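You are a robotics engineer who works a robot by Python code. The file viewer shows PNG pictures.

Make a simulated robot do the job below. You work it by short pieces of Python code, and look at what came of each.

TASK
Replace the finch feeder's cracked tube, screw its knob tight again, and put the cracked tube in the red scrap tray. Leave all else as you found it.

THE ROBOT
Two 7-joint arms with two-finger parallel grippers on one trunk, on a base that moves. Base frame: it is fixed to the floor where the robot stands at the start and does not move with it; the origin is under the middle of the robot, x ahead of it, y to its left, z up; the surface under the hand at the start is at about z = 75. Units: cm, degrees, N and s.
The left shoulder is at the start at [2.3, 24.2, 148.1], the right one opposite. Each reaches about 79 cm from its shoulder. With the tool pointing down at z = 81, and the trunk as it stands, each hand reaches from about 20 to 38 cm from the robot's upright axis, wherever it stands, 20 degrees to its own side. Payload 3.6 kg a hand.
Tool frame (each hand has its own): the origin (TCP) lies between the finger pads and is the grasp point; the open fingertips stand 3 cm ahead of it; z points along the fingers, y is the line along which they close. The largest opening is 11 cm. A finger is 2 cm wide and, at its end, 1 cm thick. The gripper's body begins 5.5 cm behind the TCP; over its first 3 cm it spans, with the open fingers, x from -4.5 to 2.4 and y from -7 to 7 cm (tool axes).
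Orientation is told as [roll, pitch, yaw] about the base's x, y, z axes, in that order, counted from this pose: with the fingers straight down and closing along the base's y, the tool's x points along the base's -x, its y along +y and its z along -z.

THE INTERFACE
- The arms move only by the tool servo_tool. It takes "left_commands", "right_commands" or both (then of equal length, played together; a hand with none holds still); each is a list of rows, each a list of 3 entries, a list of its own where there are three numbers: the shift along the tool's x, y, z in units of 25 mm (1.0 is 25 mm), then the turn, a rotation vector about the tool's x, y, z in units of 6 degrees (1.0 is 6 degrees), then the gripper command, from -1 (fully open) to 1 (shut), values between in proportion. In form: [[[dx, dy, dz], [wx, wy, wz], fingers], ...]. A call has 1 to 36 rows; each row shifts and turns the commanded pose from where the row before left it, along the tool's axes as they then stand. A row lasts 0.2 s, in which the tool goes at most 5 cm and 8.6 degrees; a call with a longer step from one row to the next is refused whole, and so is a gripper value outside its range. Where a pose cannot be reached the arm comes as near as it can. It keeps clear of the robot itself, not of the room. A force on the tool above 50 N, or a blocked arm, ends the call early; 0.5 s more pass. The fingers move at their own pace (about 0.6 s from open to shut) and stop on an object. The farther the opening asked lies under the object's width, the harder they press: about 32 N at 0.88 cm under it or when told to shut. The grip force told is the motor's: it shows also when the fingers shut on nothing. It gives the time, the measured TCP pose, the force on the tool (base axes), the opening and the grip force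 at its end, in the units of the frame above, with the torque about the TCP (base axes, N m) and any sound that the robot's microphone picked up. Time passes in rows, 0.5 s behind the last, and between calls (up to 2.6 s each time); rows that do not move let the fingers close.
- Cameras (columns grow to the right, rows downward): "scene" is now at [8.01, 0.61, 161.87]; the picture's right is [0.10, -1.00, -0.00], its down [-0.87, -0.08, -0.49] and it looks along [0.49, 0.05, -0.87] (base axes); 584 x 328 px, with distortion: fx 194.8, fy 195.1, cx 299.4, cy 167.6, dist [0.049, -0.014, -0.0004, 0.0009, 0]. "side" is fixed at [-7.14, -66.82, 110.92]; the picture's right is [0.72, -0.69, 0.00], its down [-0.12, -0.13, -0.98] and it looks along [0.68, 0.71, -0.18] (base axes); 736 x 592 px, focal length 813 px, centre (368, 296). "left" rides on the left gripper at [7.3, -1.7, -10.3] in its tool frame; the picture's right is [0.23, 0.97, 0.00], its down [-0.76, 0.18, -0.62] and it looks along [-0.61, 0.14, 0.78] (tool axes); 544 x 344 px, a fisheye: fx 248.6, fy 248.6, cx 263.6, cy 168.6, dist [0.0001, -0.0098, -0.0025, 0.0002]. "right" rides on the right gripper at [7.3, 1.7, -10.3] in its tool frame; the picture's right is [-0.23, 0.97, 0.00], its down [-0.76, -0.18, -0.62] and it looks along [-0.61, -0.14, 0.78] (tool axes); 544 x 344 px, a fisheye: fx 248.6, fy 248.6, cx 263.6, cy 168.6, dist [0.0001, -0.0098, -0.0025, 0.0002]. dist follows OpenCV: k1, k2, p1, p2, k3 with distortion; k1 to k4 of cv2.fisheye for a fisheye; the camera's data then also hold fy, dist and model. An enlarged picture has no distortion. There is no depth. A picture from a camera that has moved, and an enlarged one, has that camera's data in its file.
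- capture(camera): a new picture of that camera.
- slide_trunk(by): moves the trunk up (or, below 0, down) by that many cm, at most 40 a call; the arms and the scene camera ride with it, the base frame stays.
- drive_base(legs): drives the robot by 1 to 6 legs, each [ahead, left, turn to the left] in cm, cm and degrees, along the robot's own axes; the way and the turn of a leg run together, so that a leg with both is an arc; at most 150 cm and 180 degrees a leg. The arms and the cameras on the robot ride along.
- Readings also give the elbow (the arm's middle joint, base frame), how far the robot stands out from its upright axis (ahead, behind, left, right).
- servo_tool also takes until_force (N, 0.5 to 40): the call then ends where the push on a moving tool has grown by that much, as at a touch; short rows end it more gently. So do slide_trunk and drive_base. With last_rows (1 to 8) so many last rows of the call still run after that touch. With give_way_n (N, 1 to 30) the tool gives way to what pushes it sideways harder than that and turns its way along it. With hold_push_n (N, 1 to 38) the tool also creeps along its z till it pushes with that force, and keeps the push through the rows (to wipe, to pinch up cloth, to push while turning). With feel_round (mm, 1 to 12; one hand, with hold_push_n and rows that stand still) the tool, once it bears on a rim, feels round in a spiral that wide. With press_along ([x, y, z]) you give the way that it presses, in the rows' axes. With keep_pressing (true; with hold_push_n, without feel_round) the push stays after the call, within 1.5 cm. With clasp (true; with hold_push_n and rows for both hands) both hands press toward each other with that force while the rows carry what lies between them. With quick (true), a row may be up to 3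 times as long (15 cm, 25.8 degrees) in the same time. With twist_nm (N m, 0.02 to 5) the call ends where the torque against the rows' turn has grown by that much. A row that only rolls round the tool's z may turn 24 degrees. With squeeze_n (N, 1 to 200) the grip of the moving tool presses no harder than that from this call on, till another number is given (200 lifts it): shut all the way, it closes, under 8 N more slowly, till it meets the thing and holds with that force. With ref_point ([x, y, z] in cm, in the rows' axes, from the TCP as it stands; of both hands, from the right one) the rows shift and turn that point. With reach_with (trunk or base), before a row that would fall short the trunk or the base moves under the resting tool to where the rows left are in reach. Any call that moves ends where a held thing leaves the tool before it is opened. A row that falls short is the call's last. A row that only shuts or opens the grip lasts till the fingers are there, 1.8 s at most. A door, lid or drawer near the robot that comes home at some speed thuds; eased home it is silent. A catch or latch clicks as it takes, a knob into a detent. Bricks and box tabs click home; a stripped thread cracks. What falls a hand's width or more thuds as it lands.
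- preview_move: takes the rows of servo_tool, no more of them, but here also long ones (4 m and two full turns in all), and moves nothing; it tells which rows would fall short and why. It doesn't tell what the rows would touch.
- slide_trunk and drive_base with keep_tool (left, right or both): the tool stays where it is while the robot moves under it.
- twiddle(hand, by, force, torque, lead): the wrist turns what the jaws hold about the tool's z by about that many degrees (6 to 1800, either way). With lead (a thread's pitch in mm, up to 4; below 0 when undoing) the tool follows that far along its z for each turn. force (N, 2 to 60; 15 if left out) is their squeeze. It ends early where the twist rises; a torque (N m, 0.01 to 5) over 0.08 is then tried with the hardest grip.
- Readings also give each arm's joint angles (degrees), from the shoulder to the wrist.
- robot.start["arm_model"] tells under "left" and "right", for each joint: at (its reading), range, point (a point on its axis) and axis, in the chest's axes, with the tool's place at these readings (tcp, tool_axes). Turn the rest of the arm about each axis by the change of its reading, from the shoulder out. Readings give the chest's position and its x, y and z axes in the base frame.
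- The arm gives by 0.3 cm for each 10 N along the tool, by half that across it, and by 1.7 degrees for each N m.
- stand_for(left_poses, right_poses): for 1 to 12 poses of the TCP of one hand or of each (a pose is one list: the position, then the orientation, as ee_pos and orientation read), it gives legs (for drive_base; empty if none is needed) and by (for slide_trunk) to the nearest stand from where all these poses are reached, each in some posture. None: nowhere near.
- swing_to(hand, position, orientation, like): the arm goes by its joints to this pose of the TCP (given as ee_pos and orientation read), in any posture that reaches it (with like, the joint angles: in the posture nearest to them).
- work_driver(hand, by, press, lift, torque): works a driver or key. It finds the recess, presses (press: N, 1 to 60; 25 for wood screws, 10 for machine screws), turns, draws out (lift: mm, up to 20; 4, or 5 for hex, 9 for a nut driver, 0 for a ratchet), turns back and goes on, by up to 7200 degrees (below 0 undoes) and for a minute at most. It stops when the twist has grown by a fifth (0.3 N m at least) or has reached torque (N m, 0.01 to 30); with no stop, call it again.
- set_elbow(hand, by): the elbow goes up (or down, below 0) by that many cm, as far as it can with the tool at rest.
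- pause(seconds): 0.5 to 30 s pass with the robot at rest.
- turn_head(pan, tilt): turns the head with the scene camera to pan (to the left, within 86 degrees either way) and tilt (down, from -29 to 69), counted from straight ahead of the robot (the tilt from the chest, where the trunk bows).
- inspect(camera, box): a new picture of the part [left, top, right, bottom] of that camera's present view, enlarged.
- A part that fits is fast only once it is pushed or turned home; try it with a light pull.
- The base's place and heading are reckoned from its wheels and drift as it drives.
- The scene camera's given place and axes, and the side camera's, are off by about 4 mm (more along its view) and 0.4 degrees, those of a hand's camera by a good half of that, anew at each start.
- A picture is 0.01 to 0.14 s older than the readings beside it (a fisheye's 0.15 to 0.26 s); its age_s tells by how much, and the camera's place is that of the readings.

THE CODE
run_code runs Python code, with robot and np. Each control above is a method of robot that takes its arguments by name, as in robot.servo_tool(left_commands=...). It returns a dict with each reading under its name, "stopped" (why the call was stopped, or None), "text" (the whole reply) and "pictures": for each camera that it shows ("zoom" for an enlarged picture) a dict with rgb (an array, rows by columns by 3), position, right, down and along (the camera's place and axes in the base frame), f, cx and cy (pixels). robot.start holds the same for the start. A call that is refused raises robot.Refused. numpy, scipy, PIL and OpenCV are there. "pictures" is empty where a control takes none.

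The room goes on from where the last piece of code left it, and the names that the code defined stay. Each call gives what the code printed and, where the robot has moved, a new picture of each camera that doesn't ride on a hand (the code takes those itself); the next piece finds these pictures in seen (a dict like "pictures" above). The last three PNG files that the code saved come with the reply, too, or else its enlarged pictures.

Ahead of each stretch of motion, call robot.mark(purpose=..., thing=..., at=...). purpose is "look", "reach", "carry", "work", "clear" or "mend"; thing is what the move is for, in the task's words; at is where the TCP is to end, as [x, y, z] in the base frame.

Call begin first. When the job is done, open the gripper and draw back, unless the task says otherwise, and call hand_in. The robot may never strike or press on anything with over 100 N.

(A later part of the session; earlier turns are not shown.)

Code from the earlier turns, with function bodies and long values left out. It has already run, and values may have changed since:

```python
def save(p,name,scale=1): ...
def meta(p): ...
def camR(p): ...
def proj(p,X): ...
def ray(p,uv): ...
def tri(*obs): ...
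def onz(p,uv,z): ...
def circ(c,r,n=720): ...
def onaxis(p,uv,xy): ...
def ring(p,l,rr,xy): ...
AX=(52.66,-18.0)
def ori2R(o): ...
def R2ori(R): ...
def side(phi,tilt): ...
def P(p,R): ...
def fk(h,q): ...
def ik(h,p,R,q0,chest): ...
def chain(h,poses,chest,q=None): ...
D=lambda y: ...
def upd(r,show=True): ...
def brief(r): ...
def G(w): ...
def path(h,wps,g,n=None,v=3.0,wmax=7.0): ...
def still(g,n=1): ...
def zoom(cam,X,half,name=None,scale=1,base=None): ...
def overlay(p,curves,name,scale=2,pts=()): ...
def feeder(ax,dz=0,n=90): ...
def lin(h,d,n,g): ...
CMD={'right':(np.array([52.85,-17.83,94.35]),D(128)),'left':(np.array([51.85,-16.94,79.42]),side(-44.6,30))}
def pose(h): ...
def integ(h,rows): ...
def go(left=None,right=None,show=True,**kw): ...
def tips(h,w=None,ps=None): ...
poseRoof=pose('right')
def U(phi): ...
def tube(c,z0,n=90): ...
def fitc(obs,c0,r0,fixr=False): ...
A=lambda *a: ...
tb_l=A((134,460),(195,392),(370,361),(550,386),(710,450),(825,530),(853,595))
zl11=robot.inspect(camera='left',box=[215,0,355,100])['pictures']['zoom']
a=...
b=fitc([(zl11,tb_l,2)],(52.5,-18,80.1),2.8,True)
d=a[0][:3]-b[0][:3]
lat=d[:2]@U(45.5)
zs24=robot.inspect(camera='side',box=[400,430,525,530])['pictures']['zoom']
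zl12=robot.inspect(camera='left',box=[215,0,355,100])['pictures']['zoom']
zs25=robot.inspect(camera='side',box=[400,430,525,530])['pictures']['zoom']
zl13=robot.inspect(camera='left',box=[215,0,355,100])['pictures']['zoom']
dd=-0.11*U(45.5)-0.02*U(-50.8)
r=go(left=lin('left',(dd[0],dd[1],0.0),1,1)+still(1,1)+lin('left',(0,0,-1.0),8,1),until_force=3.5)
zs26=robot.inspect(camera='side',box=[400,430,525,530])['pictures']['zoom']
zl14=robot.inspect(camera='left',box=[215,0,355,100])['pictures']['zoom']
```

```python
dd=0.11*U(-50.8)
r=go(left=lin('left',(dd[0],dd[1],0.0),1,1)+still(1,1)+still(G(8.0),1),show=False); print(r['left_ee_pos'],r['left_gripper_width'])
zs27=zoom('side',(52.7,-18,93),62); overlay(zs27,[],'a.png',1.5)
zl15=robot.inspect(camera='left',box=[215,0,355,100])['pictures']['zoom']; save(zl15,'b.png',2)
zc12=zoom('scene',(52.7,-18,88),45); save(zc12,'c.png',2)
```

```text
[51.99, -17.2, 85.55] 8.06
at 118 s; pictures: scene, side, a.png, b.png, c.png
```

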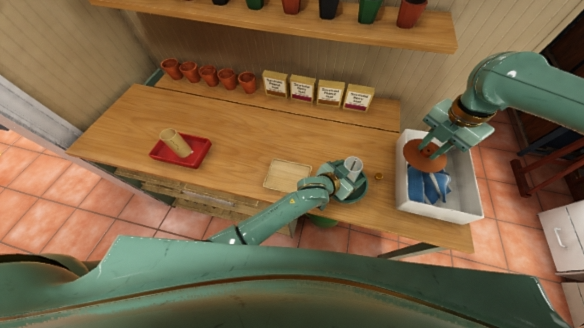

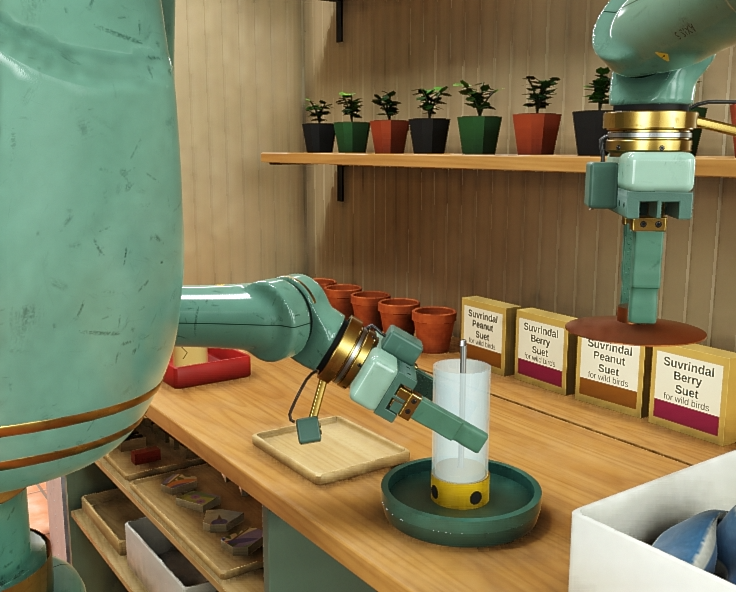

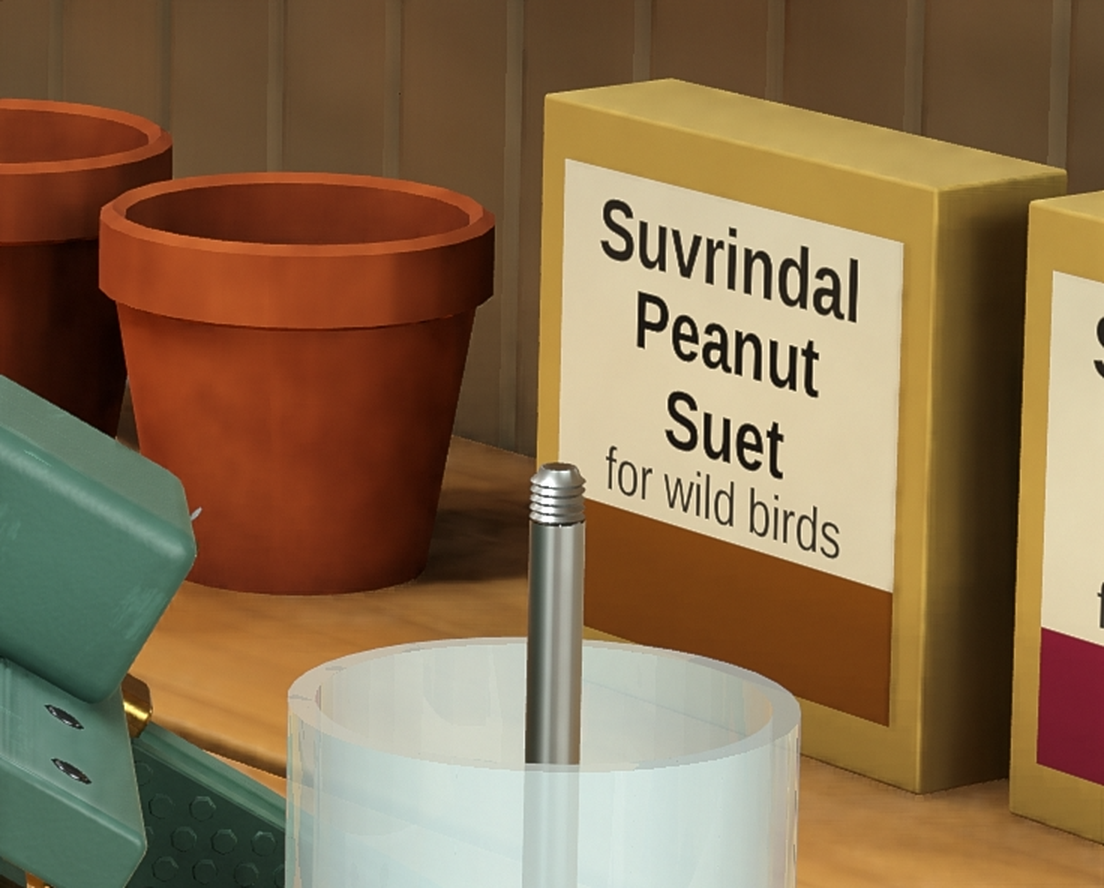

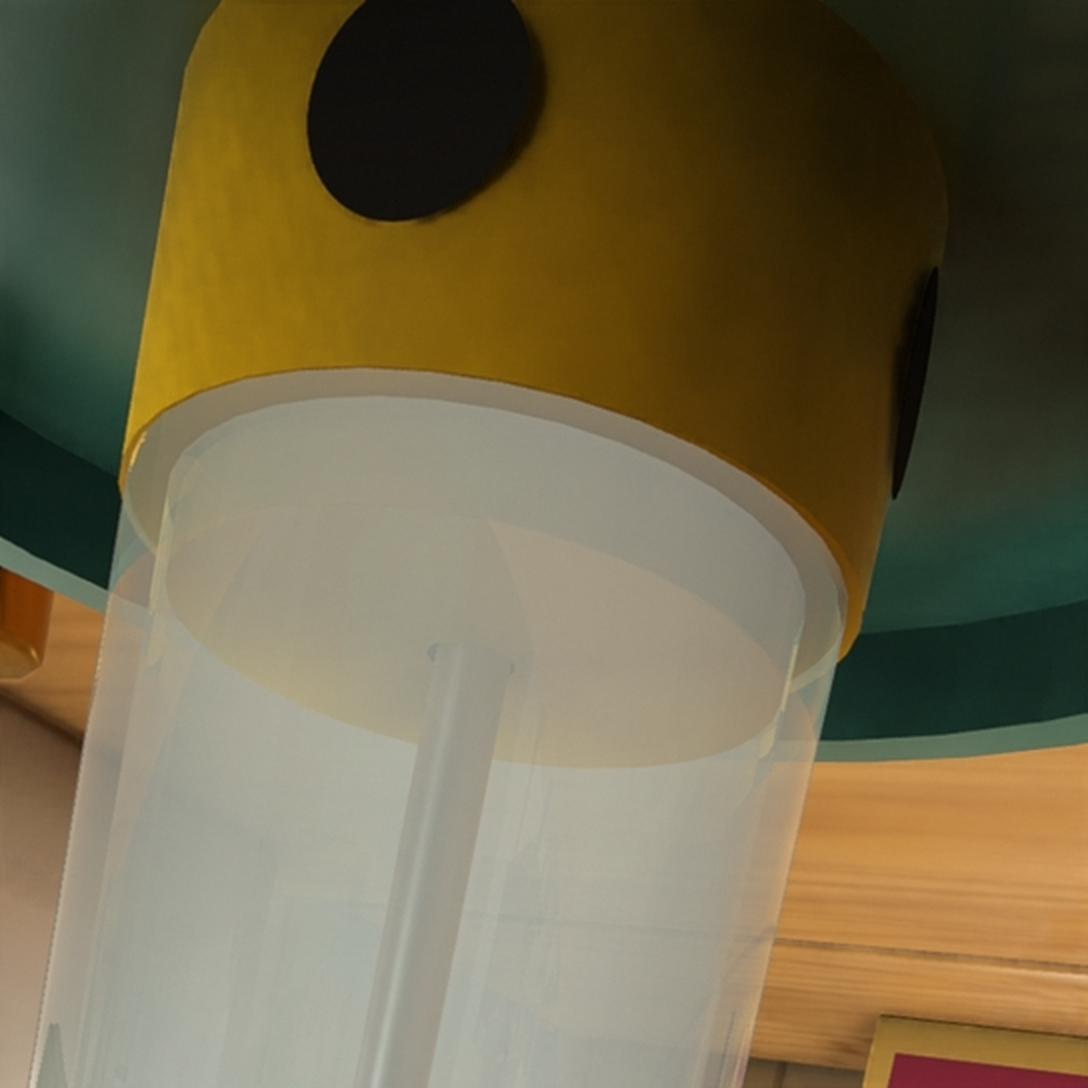

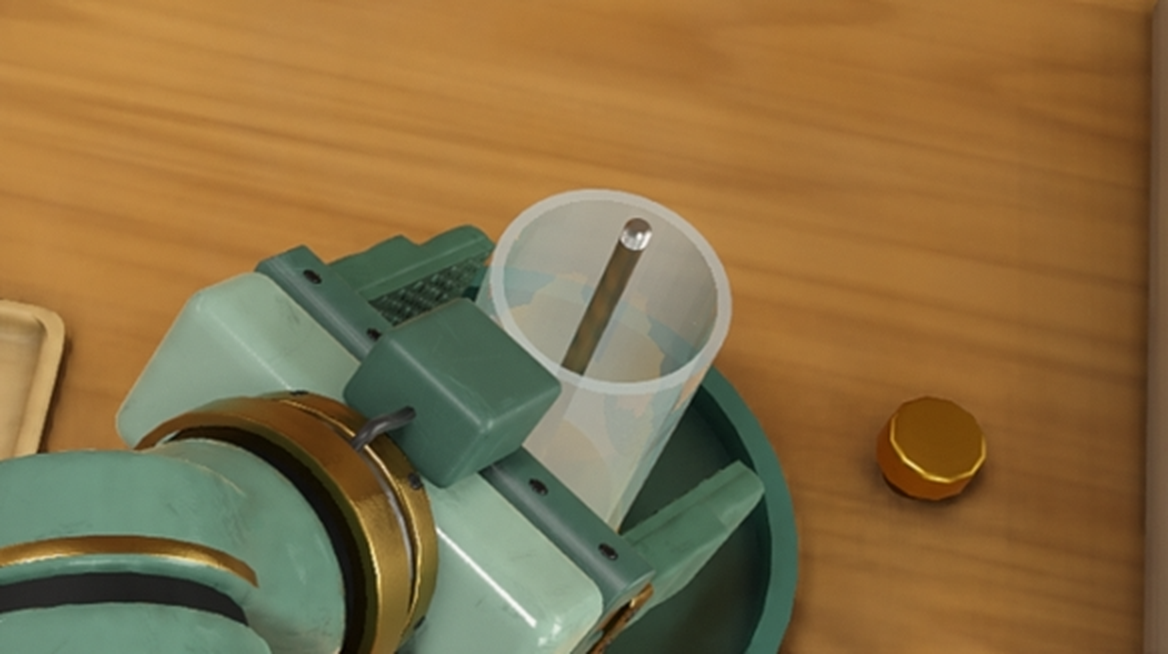

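```python
robot.mark(purpose='carry',thing="finch feeder's roof",at=poseRoof[0].tolist())
p0,Ra=pose('left')
lr=path('left',[(p0-8.2*Ra[:,2],side(-44.6,30))],G(8.0),n=5)
rr=path('right',[((53,-22,100),None),(poseRoof[0]+(0,0,4.6),None)],1,n=8)+lin('right',(0,0,-0.6),2,1)+still(1,2)
r=go(left=lr,right=rr)
zs28=zoom('side',(52.7,-18,93),62); overlay(zs28,[],'a.png',1.5)
zl16=zoom('left',(52.7,-18,92.5),42); save(zl16,'b.png',2)
zr13=robot.inspect(camera='right',box=[215,70,325,180])['pictures']['zoom']; save(zr13,'c.png',1.5)
```

```text
time_s: 120.2
left_ee_pos: [47.18, -12.09, 89.6]
left_orientation: [0.4, -59.9, -44.9]
left_contact_force: [0.2, -0.7, 0.2]
left_mean force: [-0.3, -0.18, -0.17]
left_moment: [0.0, 0.02, 0.0]
left_gripper_width: 8.06
left_gripper_force: 0.1
left_joint angles: [5.1, 8.5, -49.8, 106.5, 9.9, -47.8, 22.3]
right_ee_pos: [52.76, -18.26, 98.3]
right_orientation: [-0.2, -0.1, 128.1]
right_contact_force: [0.0, -0.5, -1.1]
right_mean force: [0.04, -0.27, -0.73]
right_moment: [0.01, -0.01, 0.03]
right_gripper_width: 2.75
right_gripper_force: 15.8
right_joint angles: [77.1, 34.8, -88.0, 105.5, 106.9, -104.0, -24.4]
left joints allow a turn about the tool's z of: [320.0, -40.0]
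right joints allow a turn about the tool's z of: [200.0, -150.0]
chest position: [12.77, -4.98, 128.03]
at 120 s; pictures: scene, side, a.png, b.png, c.png
```

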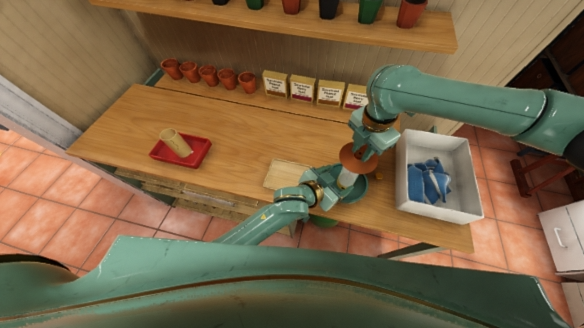

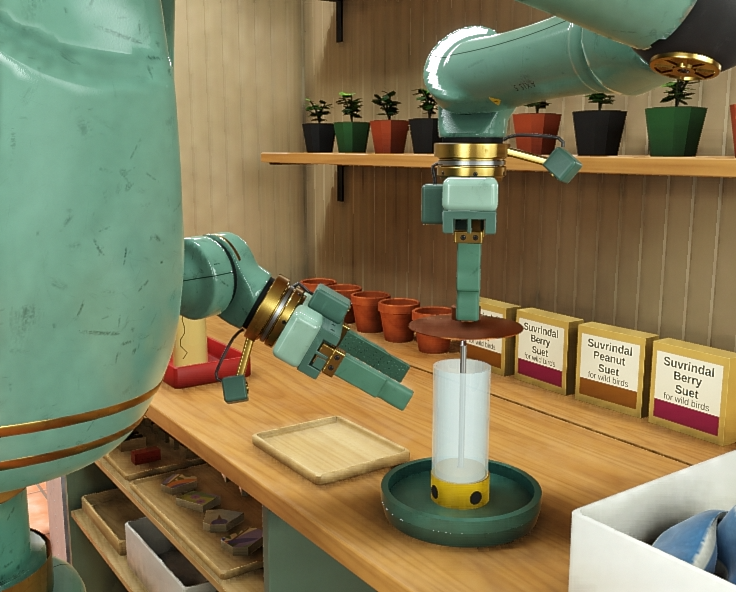

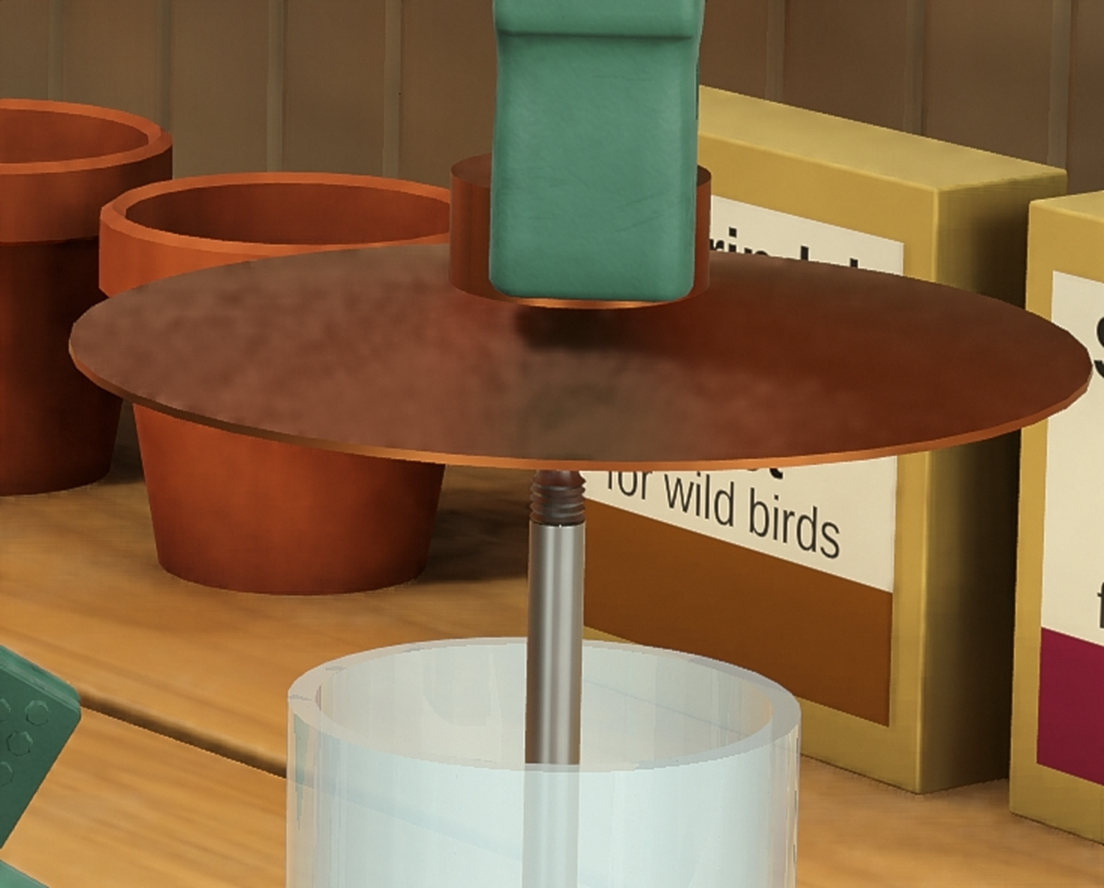

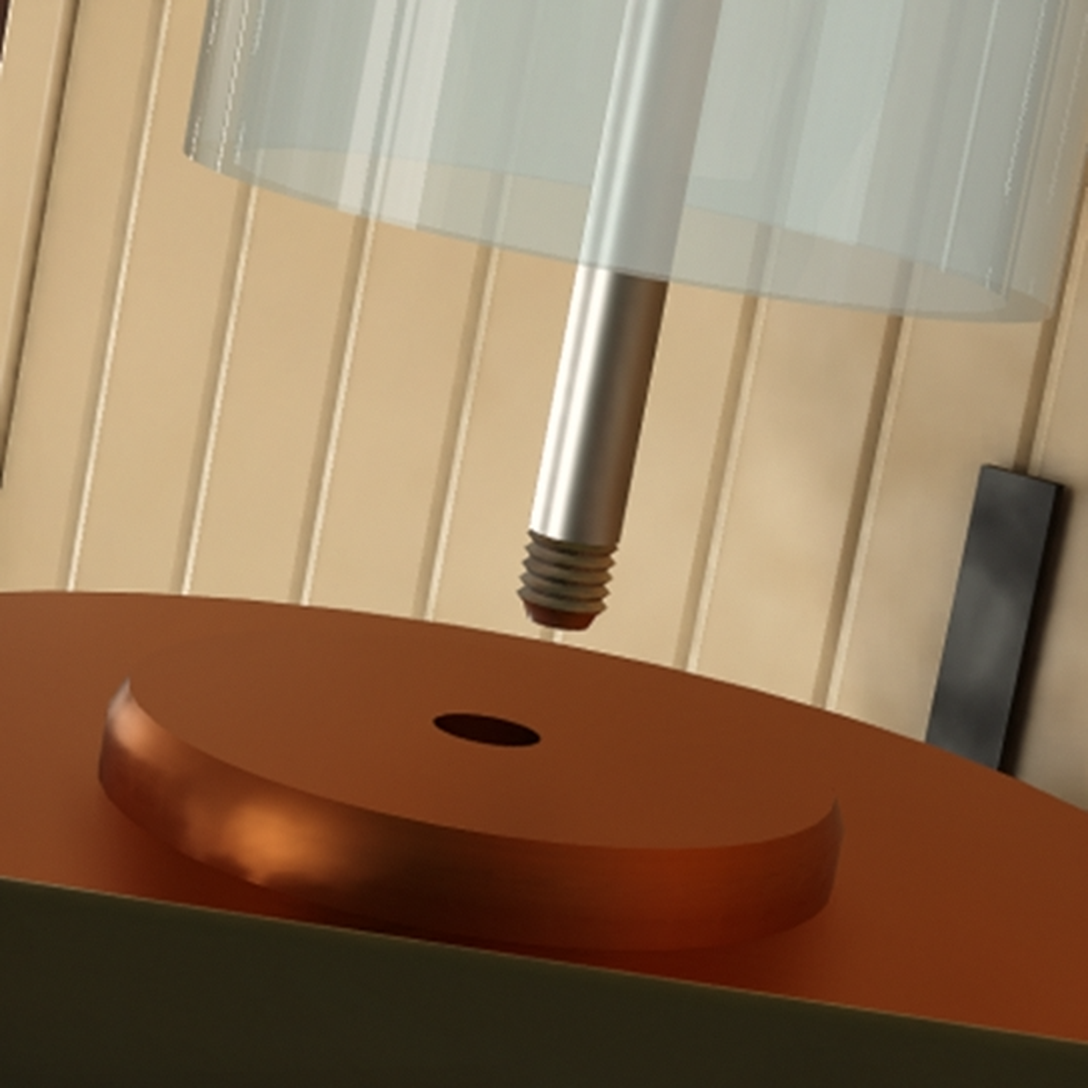

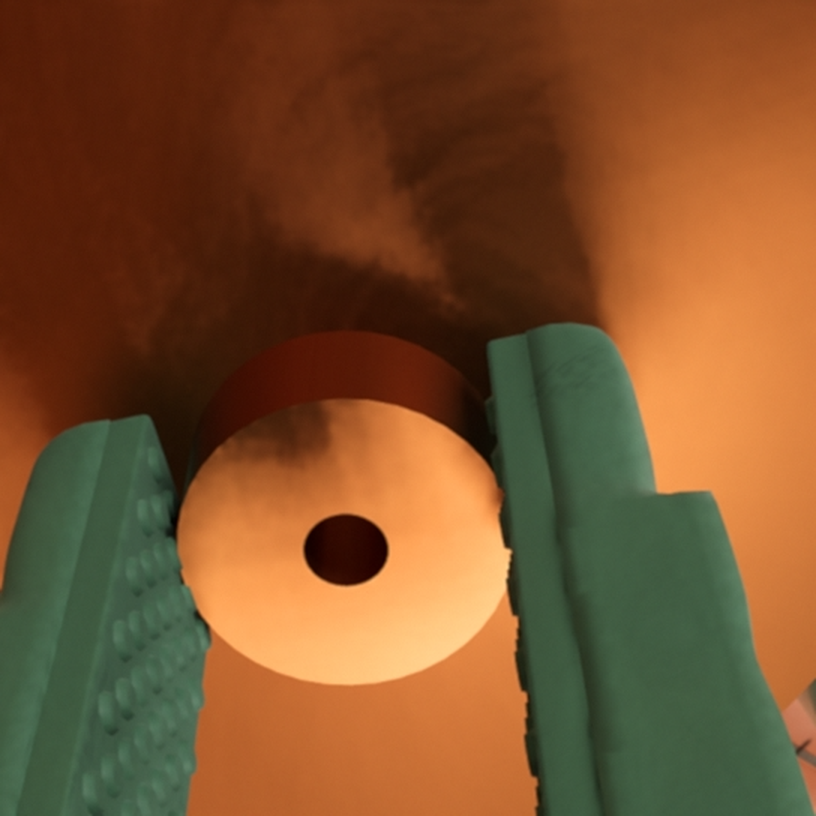

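```python
def corr(l,s): return np.linalg.solve(np.array([U(49.3),U(-50.8)]),[l,s])
def look2():
    a=zoom('side',(52.7,-18,93),62); overlay(a,[],'a.png',1.5)
    b=zoom('left',(52.7,-18,92.5),42); save(b,'b.png',2); return a,b
dd=corr(0.355,-0.2)
r=go(right=lin('right',(dd[0],dd[1],-0.45),2,1)+still(1,2),show=False); print(r['right_ee_pos'],r['right_mean force'])
_=look2()
```

```text
[52.99, -17.82, 97.82] [-0.15, -0.23, -1.05]
at 121 s; pictures: scene, side, a.png, b.png
```

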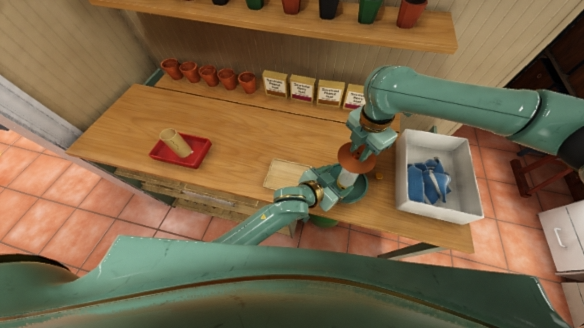

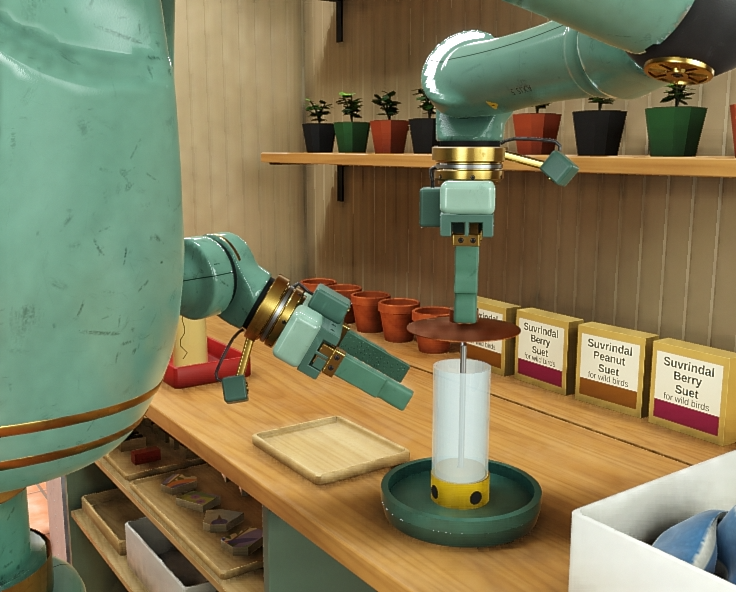

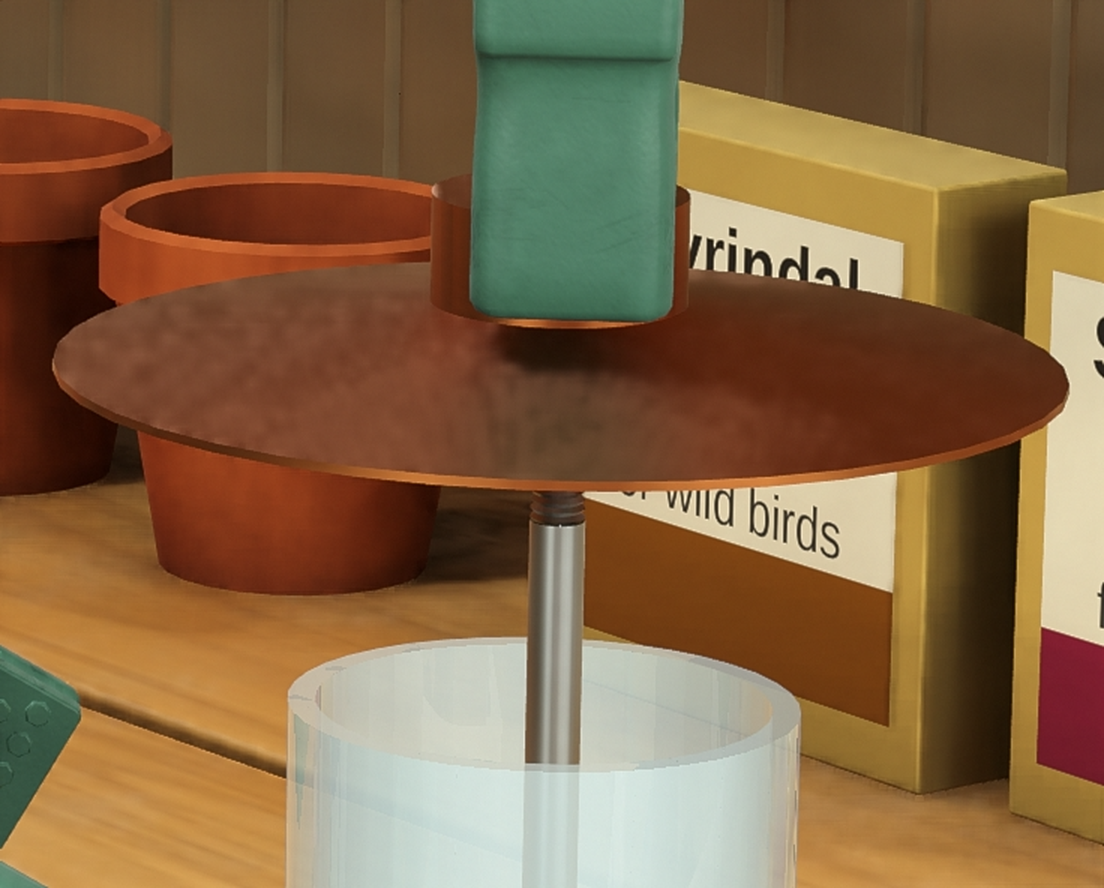

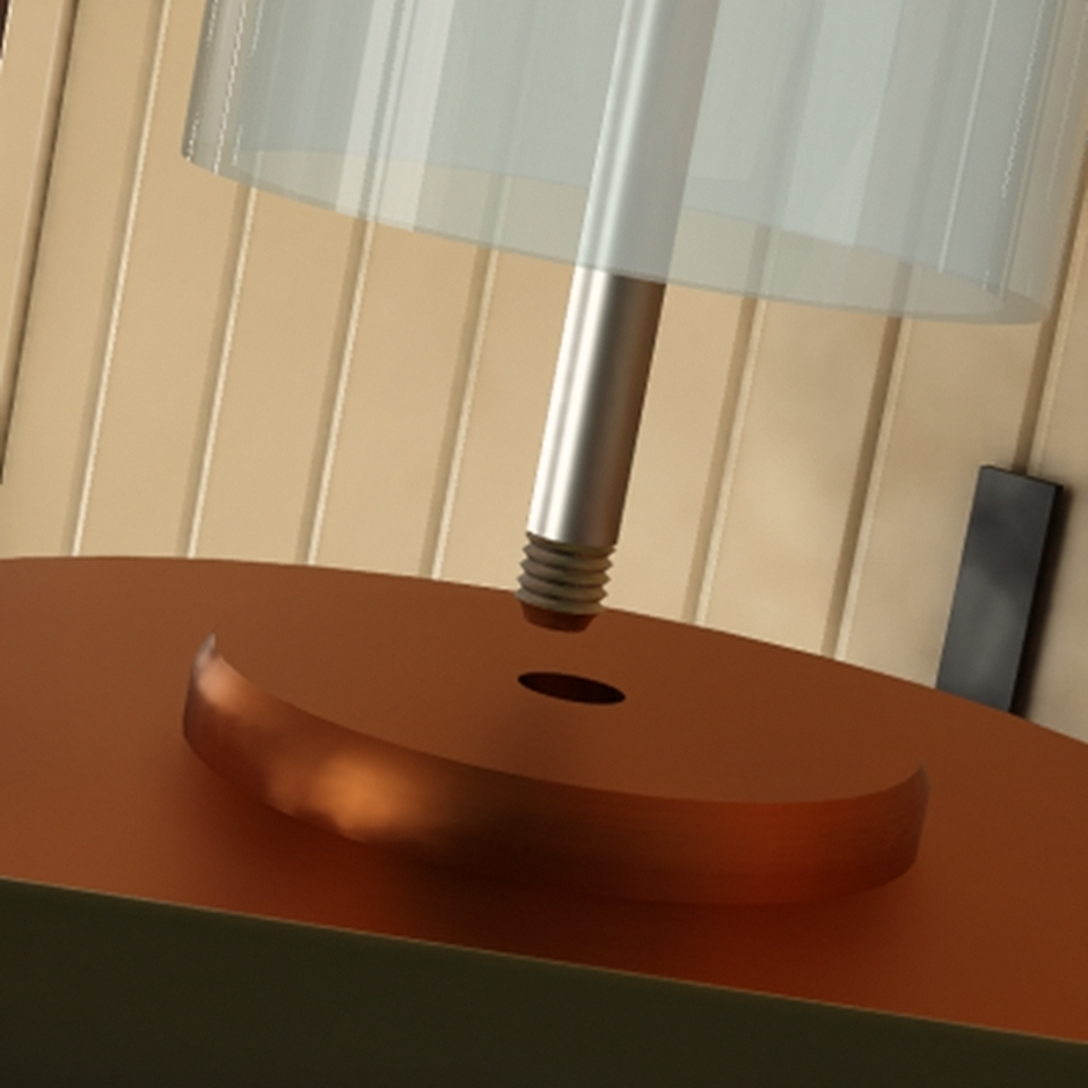

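```python
dd=corr(-0.13,0.0)
r=go(right=lin('right',(dd[0],dd[1],-0.15),1,1)+lin('right',(0,0,-0.9),5,1)+lin('right',(0,0,-1.5),4,1)+still(1,2),until_force=4.0,show=False); print(r['right_ee_pos'],r['right_contact_force'],r.get('right_mean force'))
_=look2()
zr14=robot.inspect(camera='right',box=[215,70,325,180])['pictures']['zoom']; save(zr14,'c.png',1.5)
```

```text
time_s: 122.5
left_ee_pos: [47.18, -12.08, 89.6]
left_orientation: [0.4, -59.9, -44.9]
left_contact_force: [0.2, -0.1, -0.1]
left_moment: [0.04, 0.0, 0.01]
left_gripper_width: 8.06
left_gripper_force: 0.2
left_joint angles: [5.1, 8.5, -49.8, 106.5, 9.9, -47.8, 22.3]
right_ee_pos: [53.01, -17.87, 97.46]
right_orientation: [-0.2, 0.0, 128.1]
right_contact_force: [0.2, 0.2, -1.4]
right_moment: [-0.01, 0.02, 0.01]
right_gripper_width: 2.75
right_gripper_force: 15.2
right_joint angles: [76.2, 33.8, -88.1, 104.5, 105.7, -103.4, -24.7]
right joints allow a turn about the tool's z of: [200.0, -150.0]
chest position: [12.76, -4.97, 128.03]
stopped in row 5 (right hand): the force on the tool changed by as much as was asked; the commanded pose now lies on the row's line, as far along as the tool got
[53.01, -17.87, 97.46] [0.2, 0.2, -1.4] None
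at 123 s; pictures: scene, side, a.png, b.png, c.png
```

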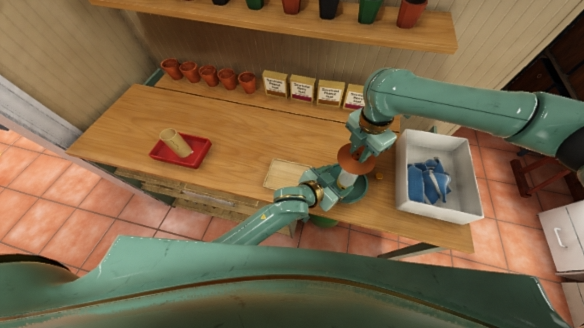

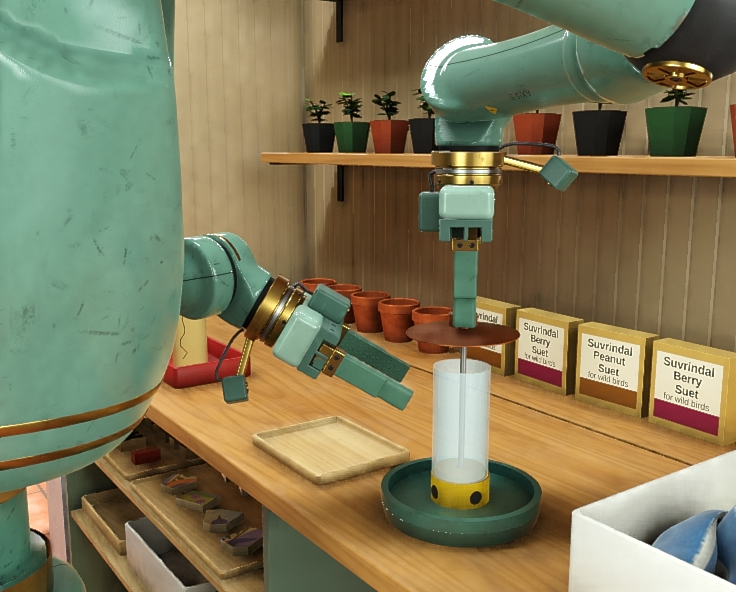

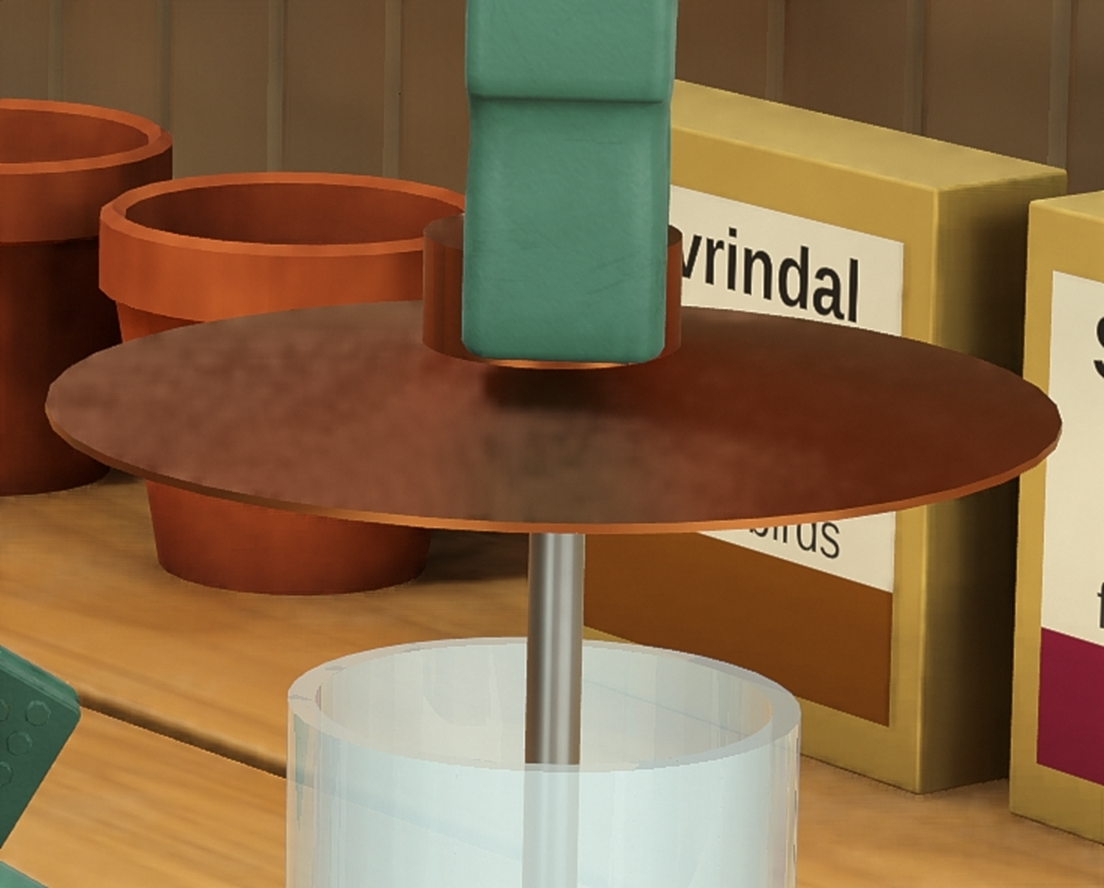

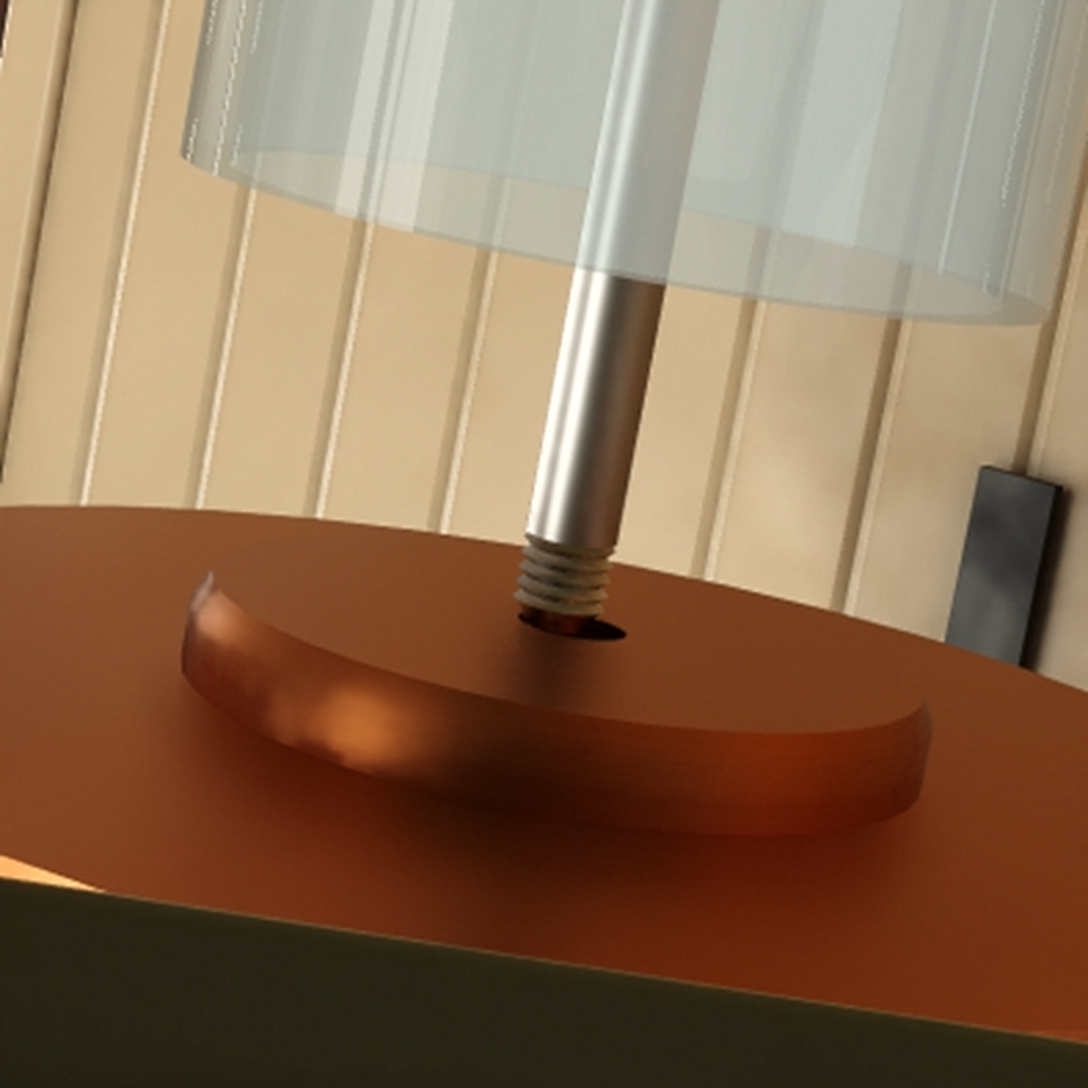

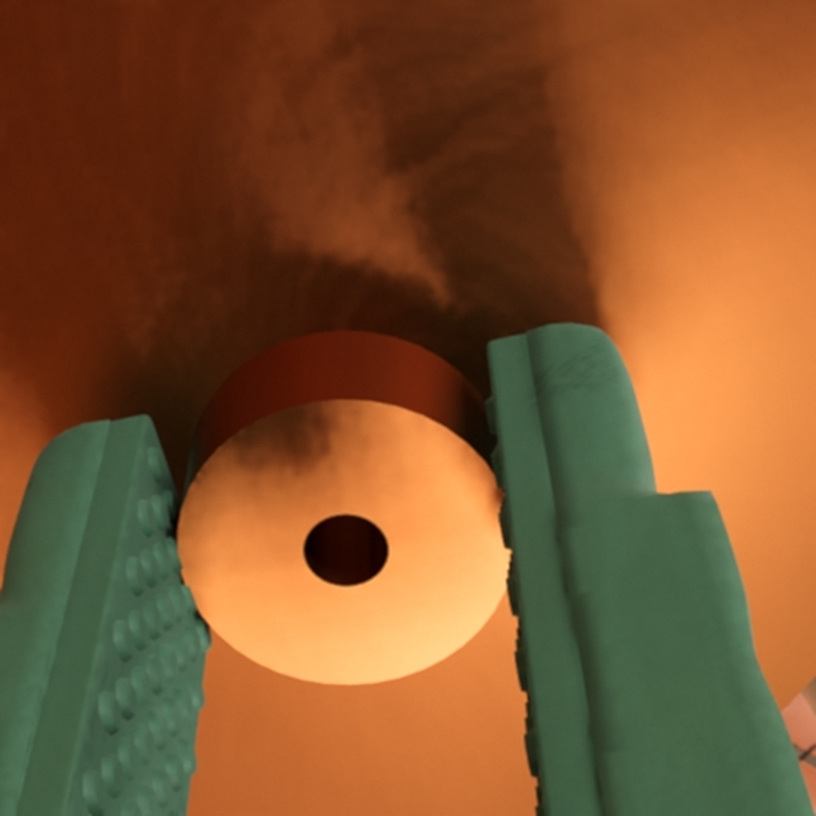

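```python
dd=corr(-0.12,0.10)
r=go(right=lin('right',(dd[0],dd[1],0),1,1)+still(1,1)+lin('right',(0,0,-0.6),4,1)+lin('right',(0,0,-1.6),4,1)+still(1,2),until_force=4.0,show=False); print(r['right_ee_pos'],r['right_contact_force'],r.get('right_mean force'))
_=look2()
zr14=robot.inspect(camera='right',box=[215,70,325,180])['pictures']['zoom']; save(zr14,'c.png',1.5)
```

```text
[52.95, -17.9, 95.09] [-1.3, -0.2, -0.9] [-0.05, -0.1, -1.43]
at 125 s; pictures: scene, side, a.png, b.png, c.png
```

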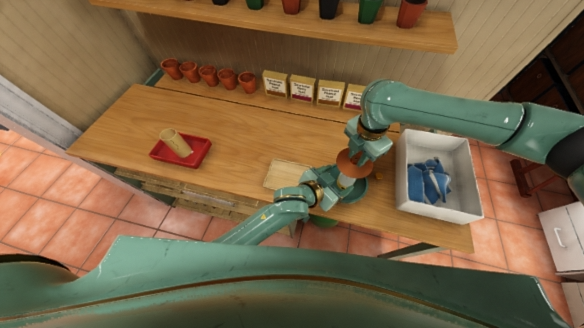

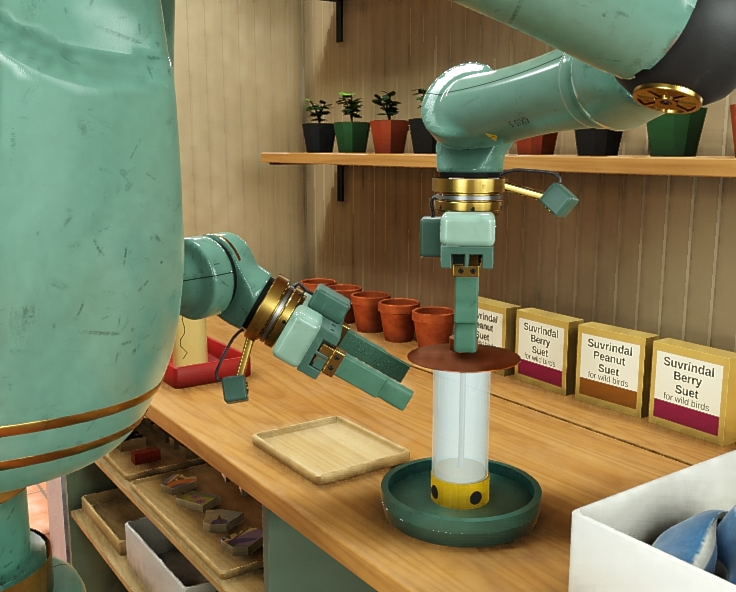

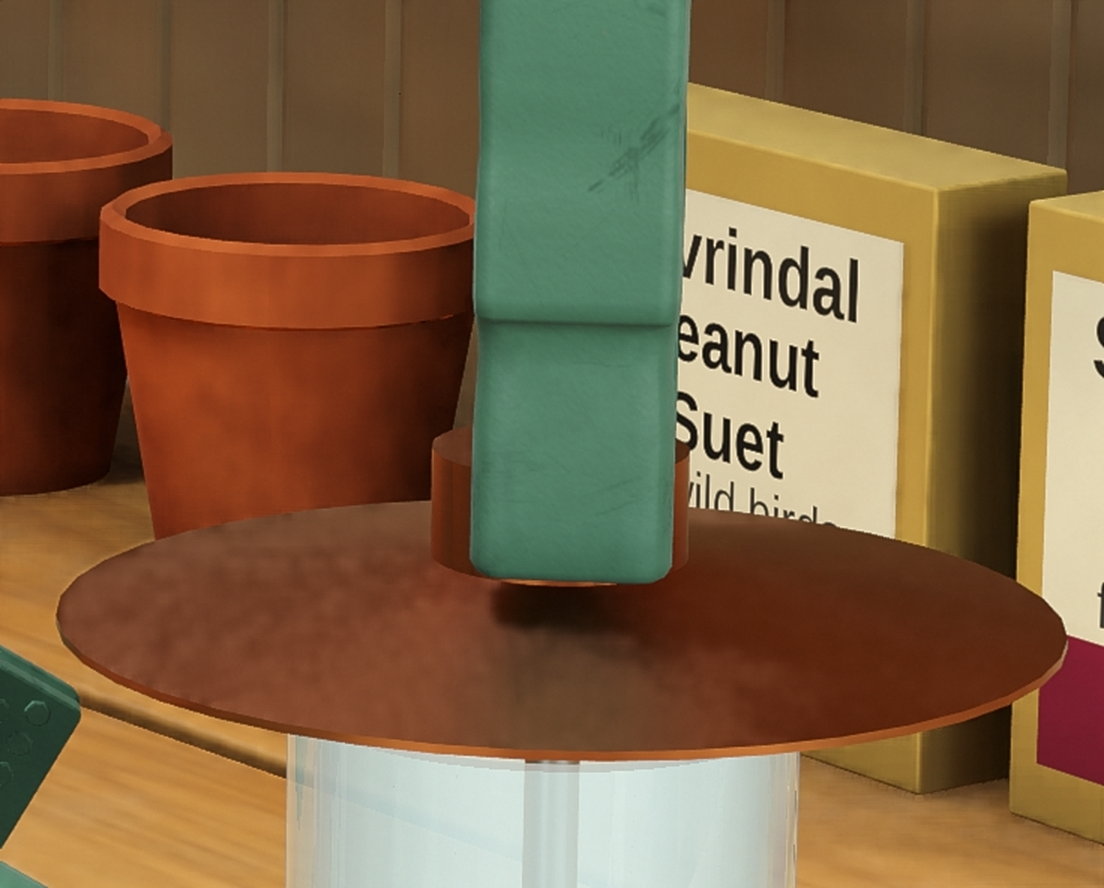

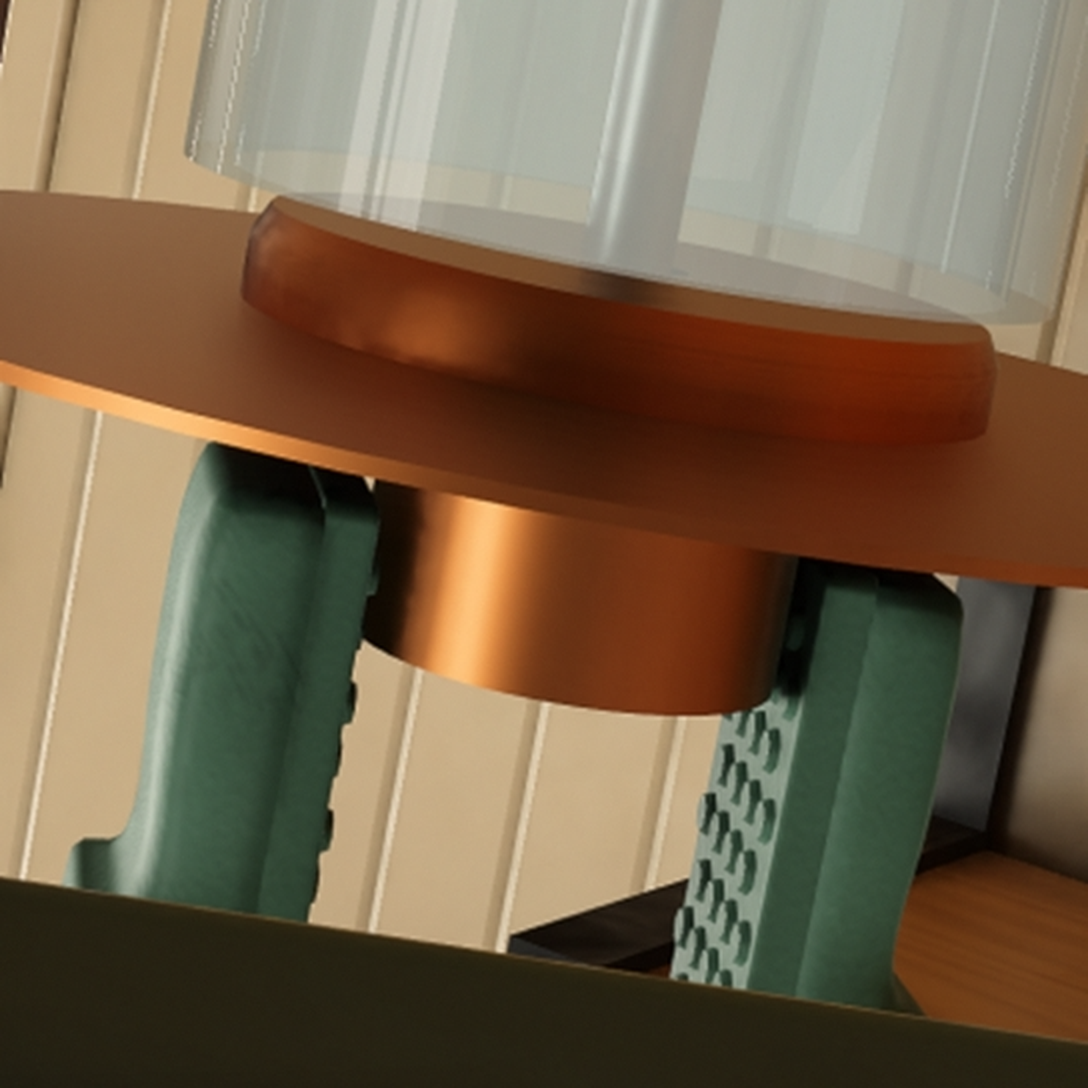

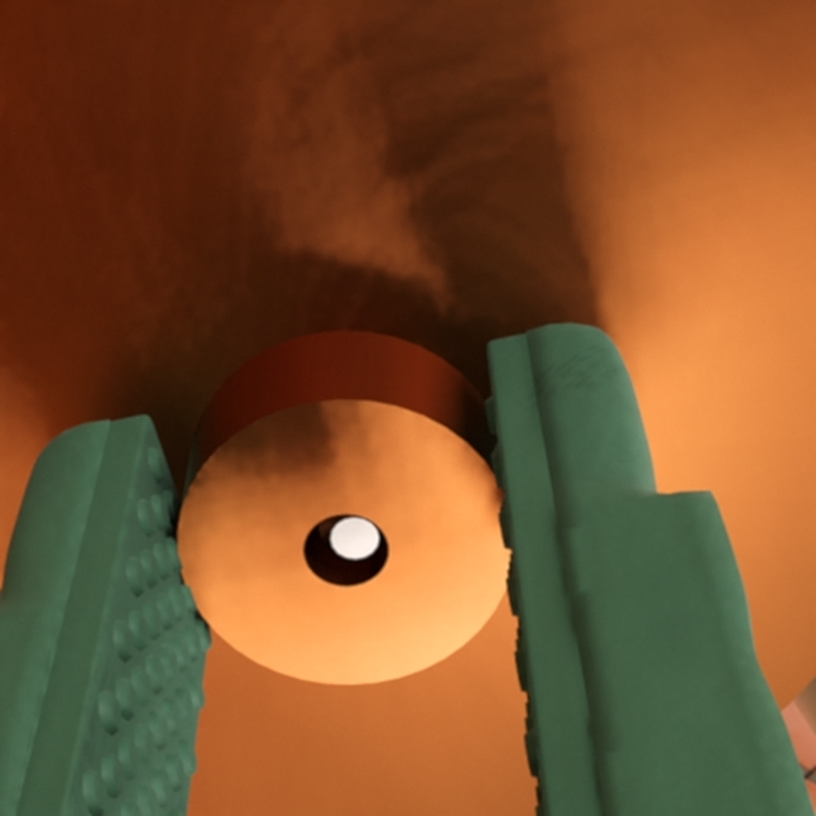

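```python
dd=corr(-0.07,-0.07)
r=go(right=lin('right',(dd[0],dd[1],-0.1),1,1)+lin('right',(0,0,-1.2),8,1),until_force=4.0,show=False); print(r['right_ee_pos'],r['right_contact_force'],r.get('right_mean force'))
a,b=look2(); overlay(a,feeder(AX),'a.png',1.5)
zr14=robot.inspect(camera='right',box=[215,70,325,180])['pictures']['zoom']; save(zr14,'c.png',1.5)
```

```text
time_s: 127.3
left_ee_pos: [47.2, -12.08, 89.59]
left_orientation: [0.4, -59.9, -44.9]
left_contact_force: [0.2, 0.5, -0.2]
left_moment: [-0.04, 0.0, -0.01]
left_gripper_width: 8.06
left_gripper_force: 0.0
left_joint angles: [5.1, 8.5, -49.8, 106.5, 9.9, -47.9, 22.3]
right_ee_pos: [52.83, -18.0, 94.21]
right_orientation: [-0.3, 0.0, 128.1]
right_contact_force: [3.1, 0.3, -0.5]
right_moment: [-0.02, -0.06, 0.02]
right_gripper_width: 2.75
right_gripper_force: 15.5
right_joint angles: [72.2, 33.3, -88.5, 102.2, 100.4, -100.3, -27.3]
right joints allow a turn about the tool's z of: [200.0, -150.0]
chest position: [12.79, -4.97, 128.03]
stopped in row 9 (right hand): the force on the tool changed by as much as was asked; the commanded pose now lies on the row's line, as far along as the tool got
[52.83, -18.0, 94.21] [3.1, 0.3, -0.5] None
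at 127 s; pictures: scene, side, b.png, a.png, c.png
```

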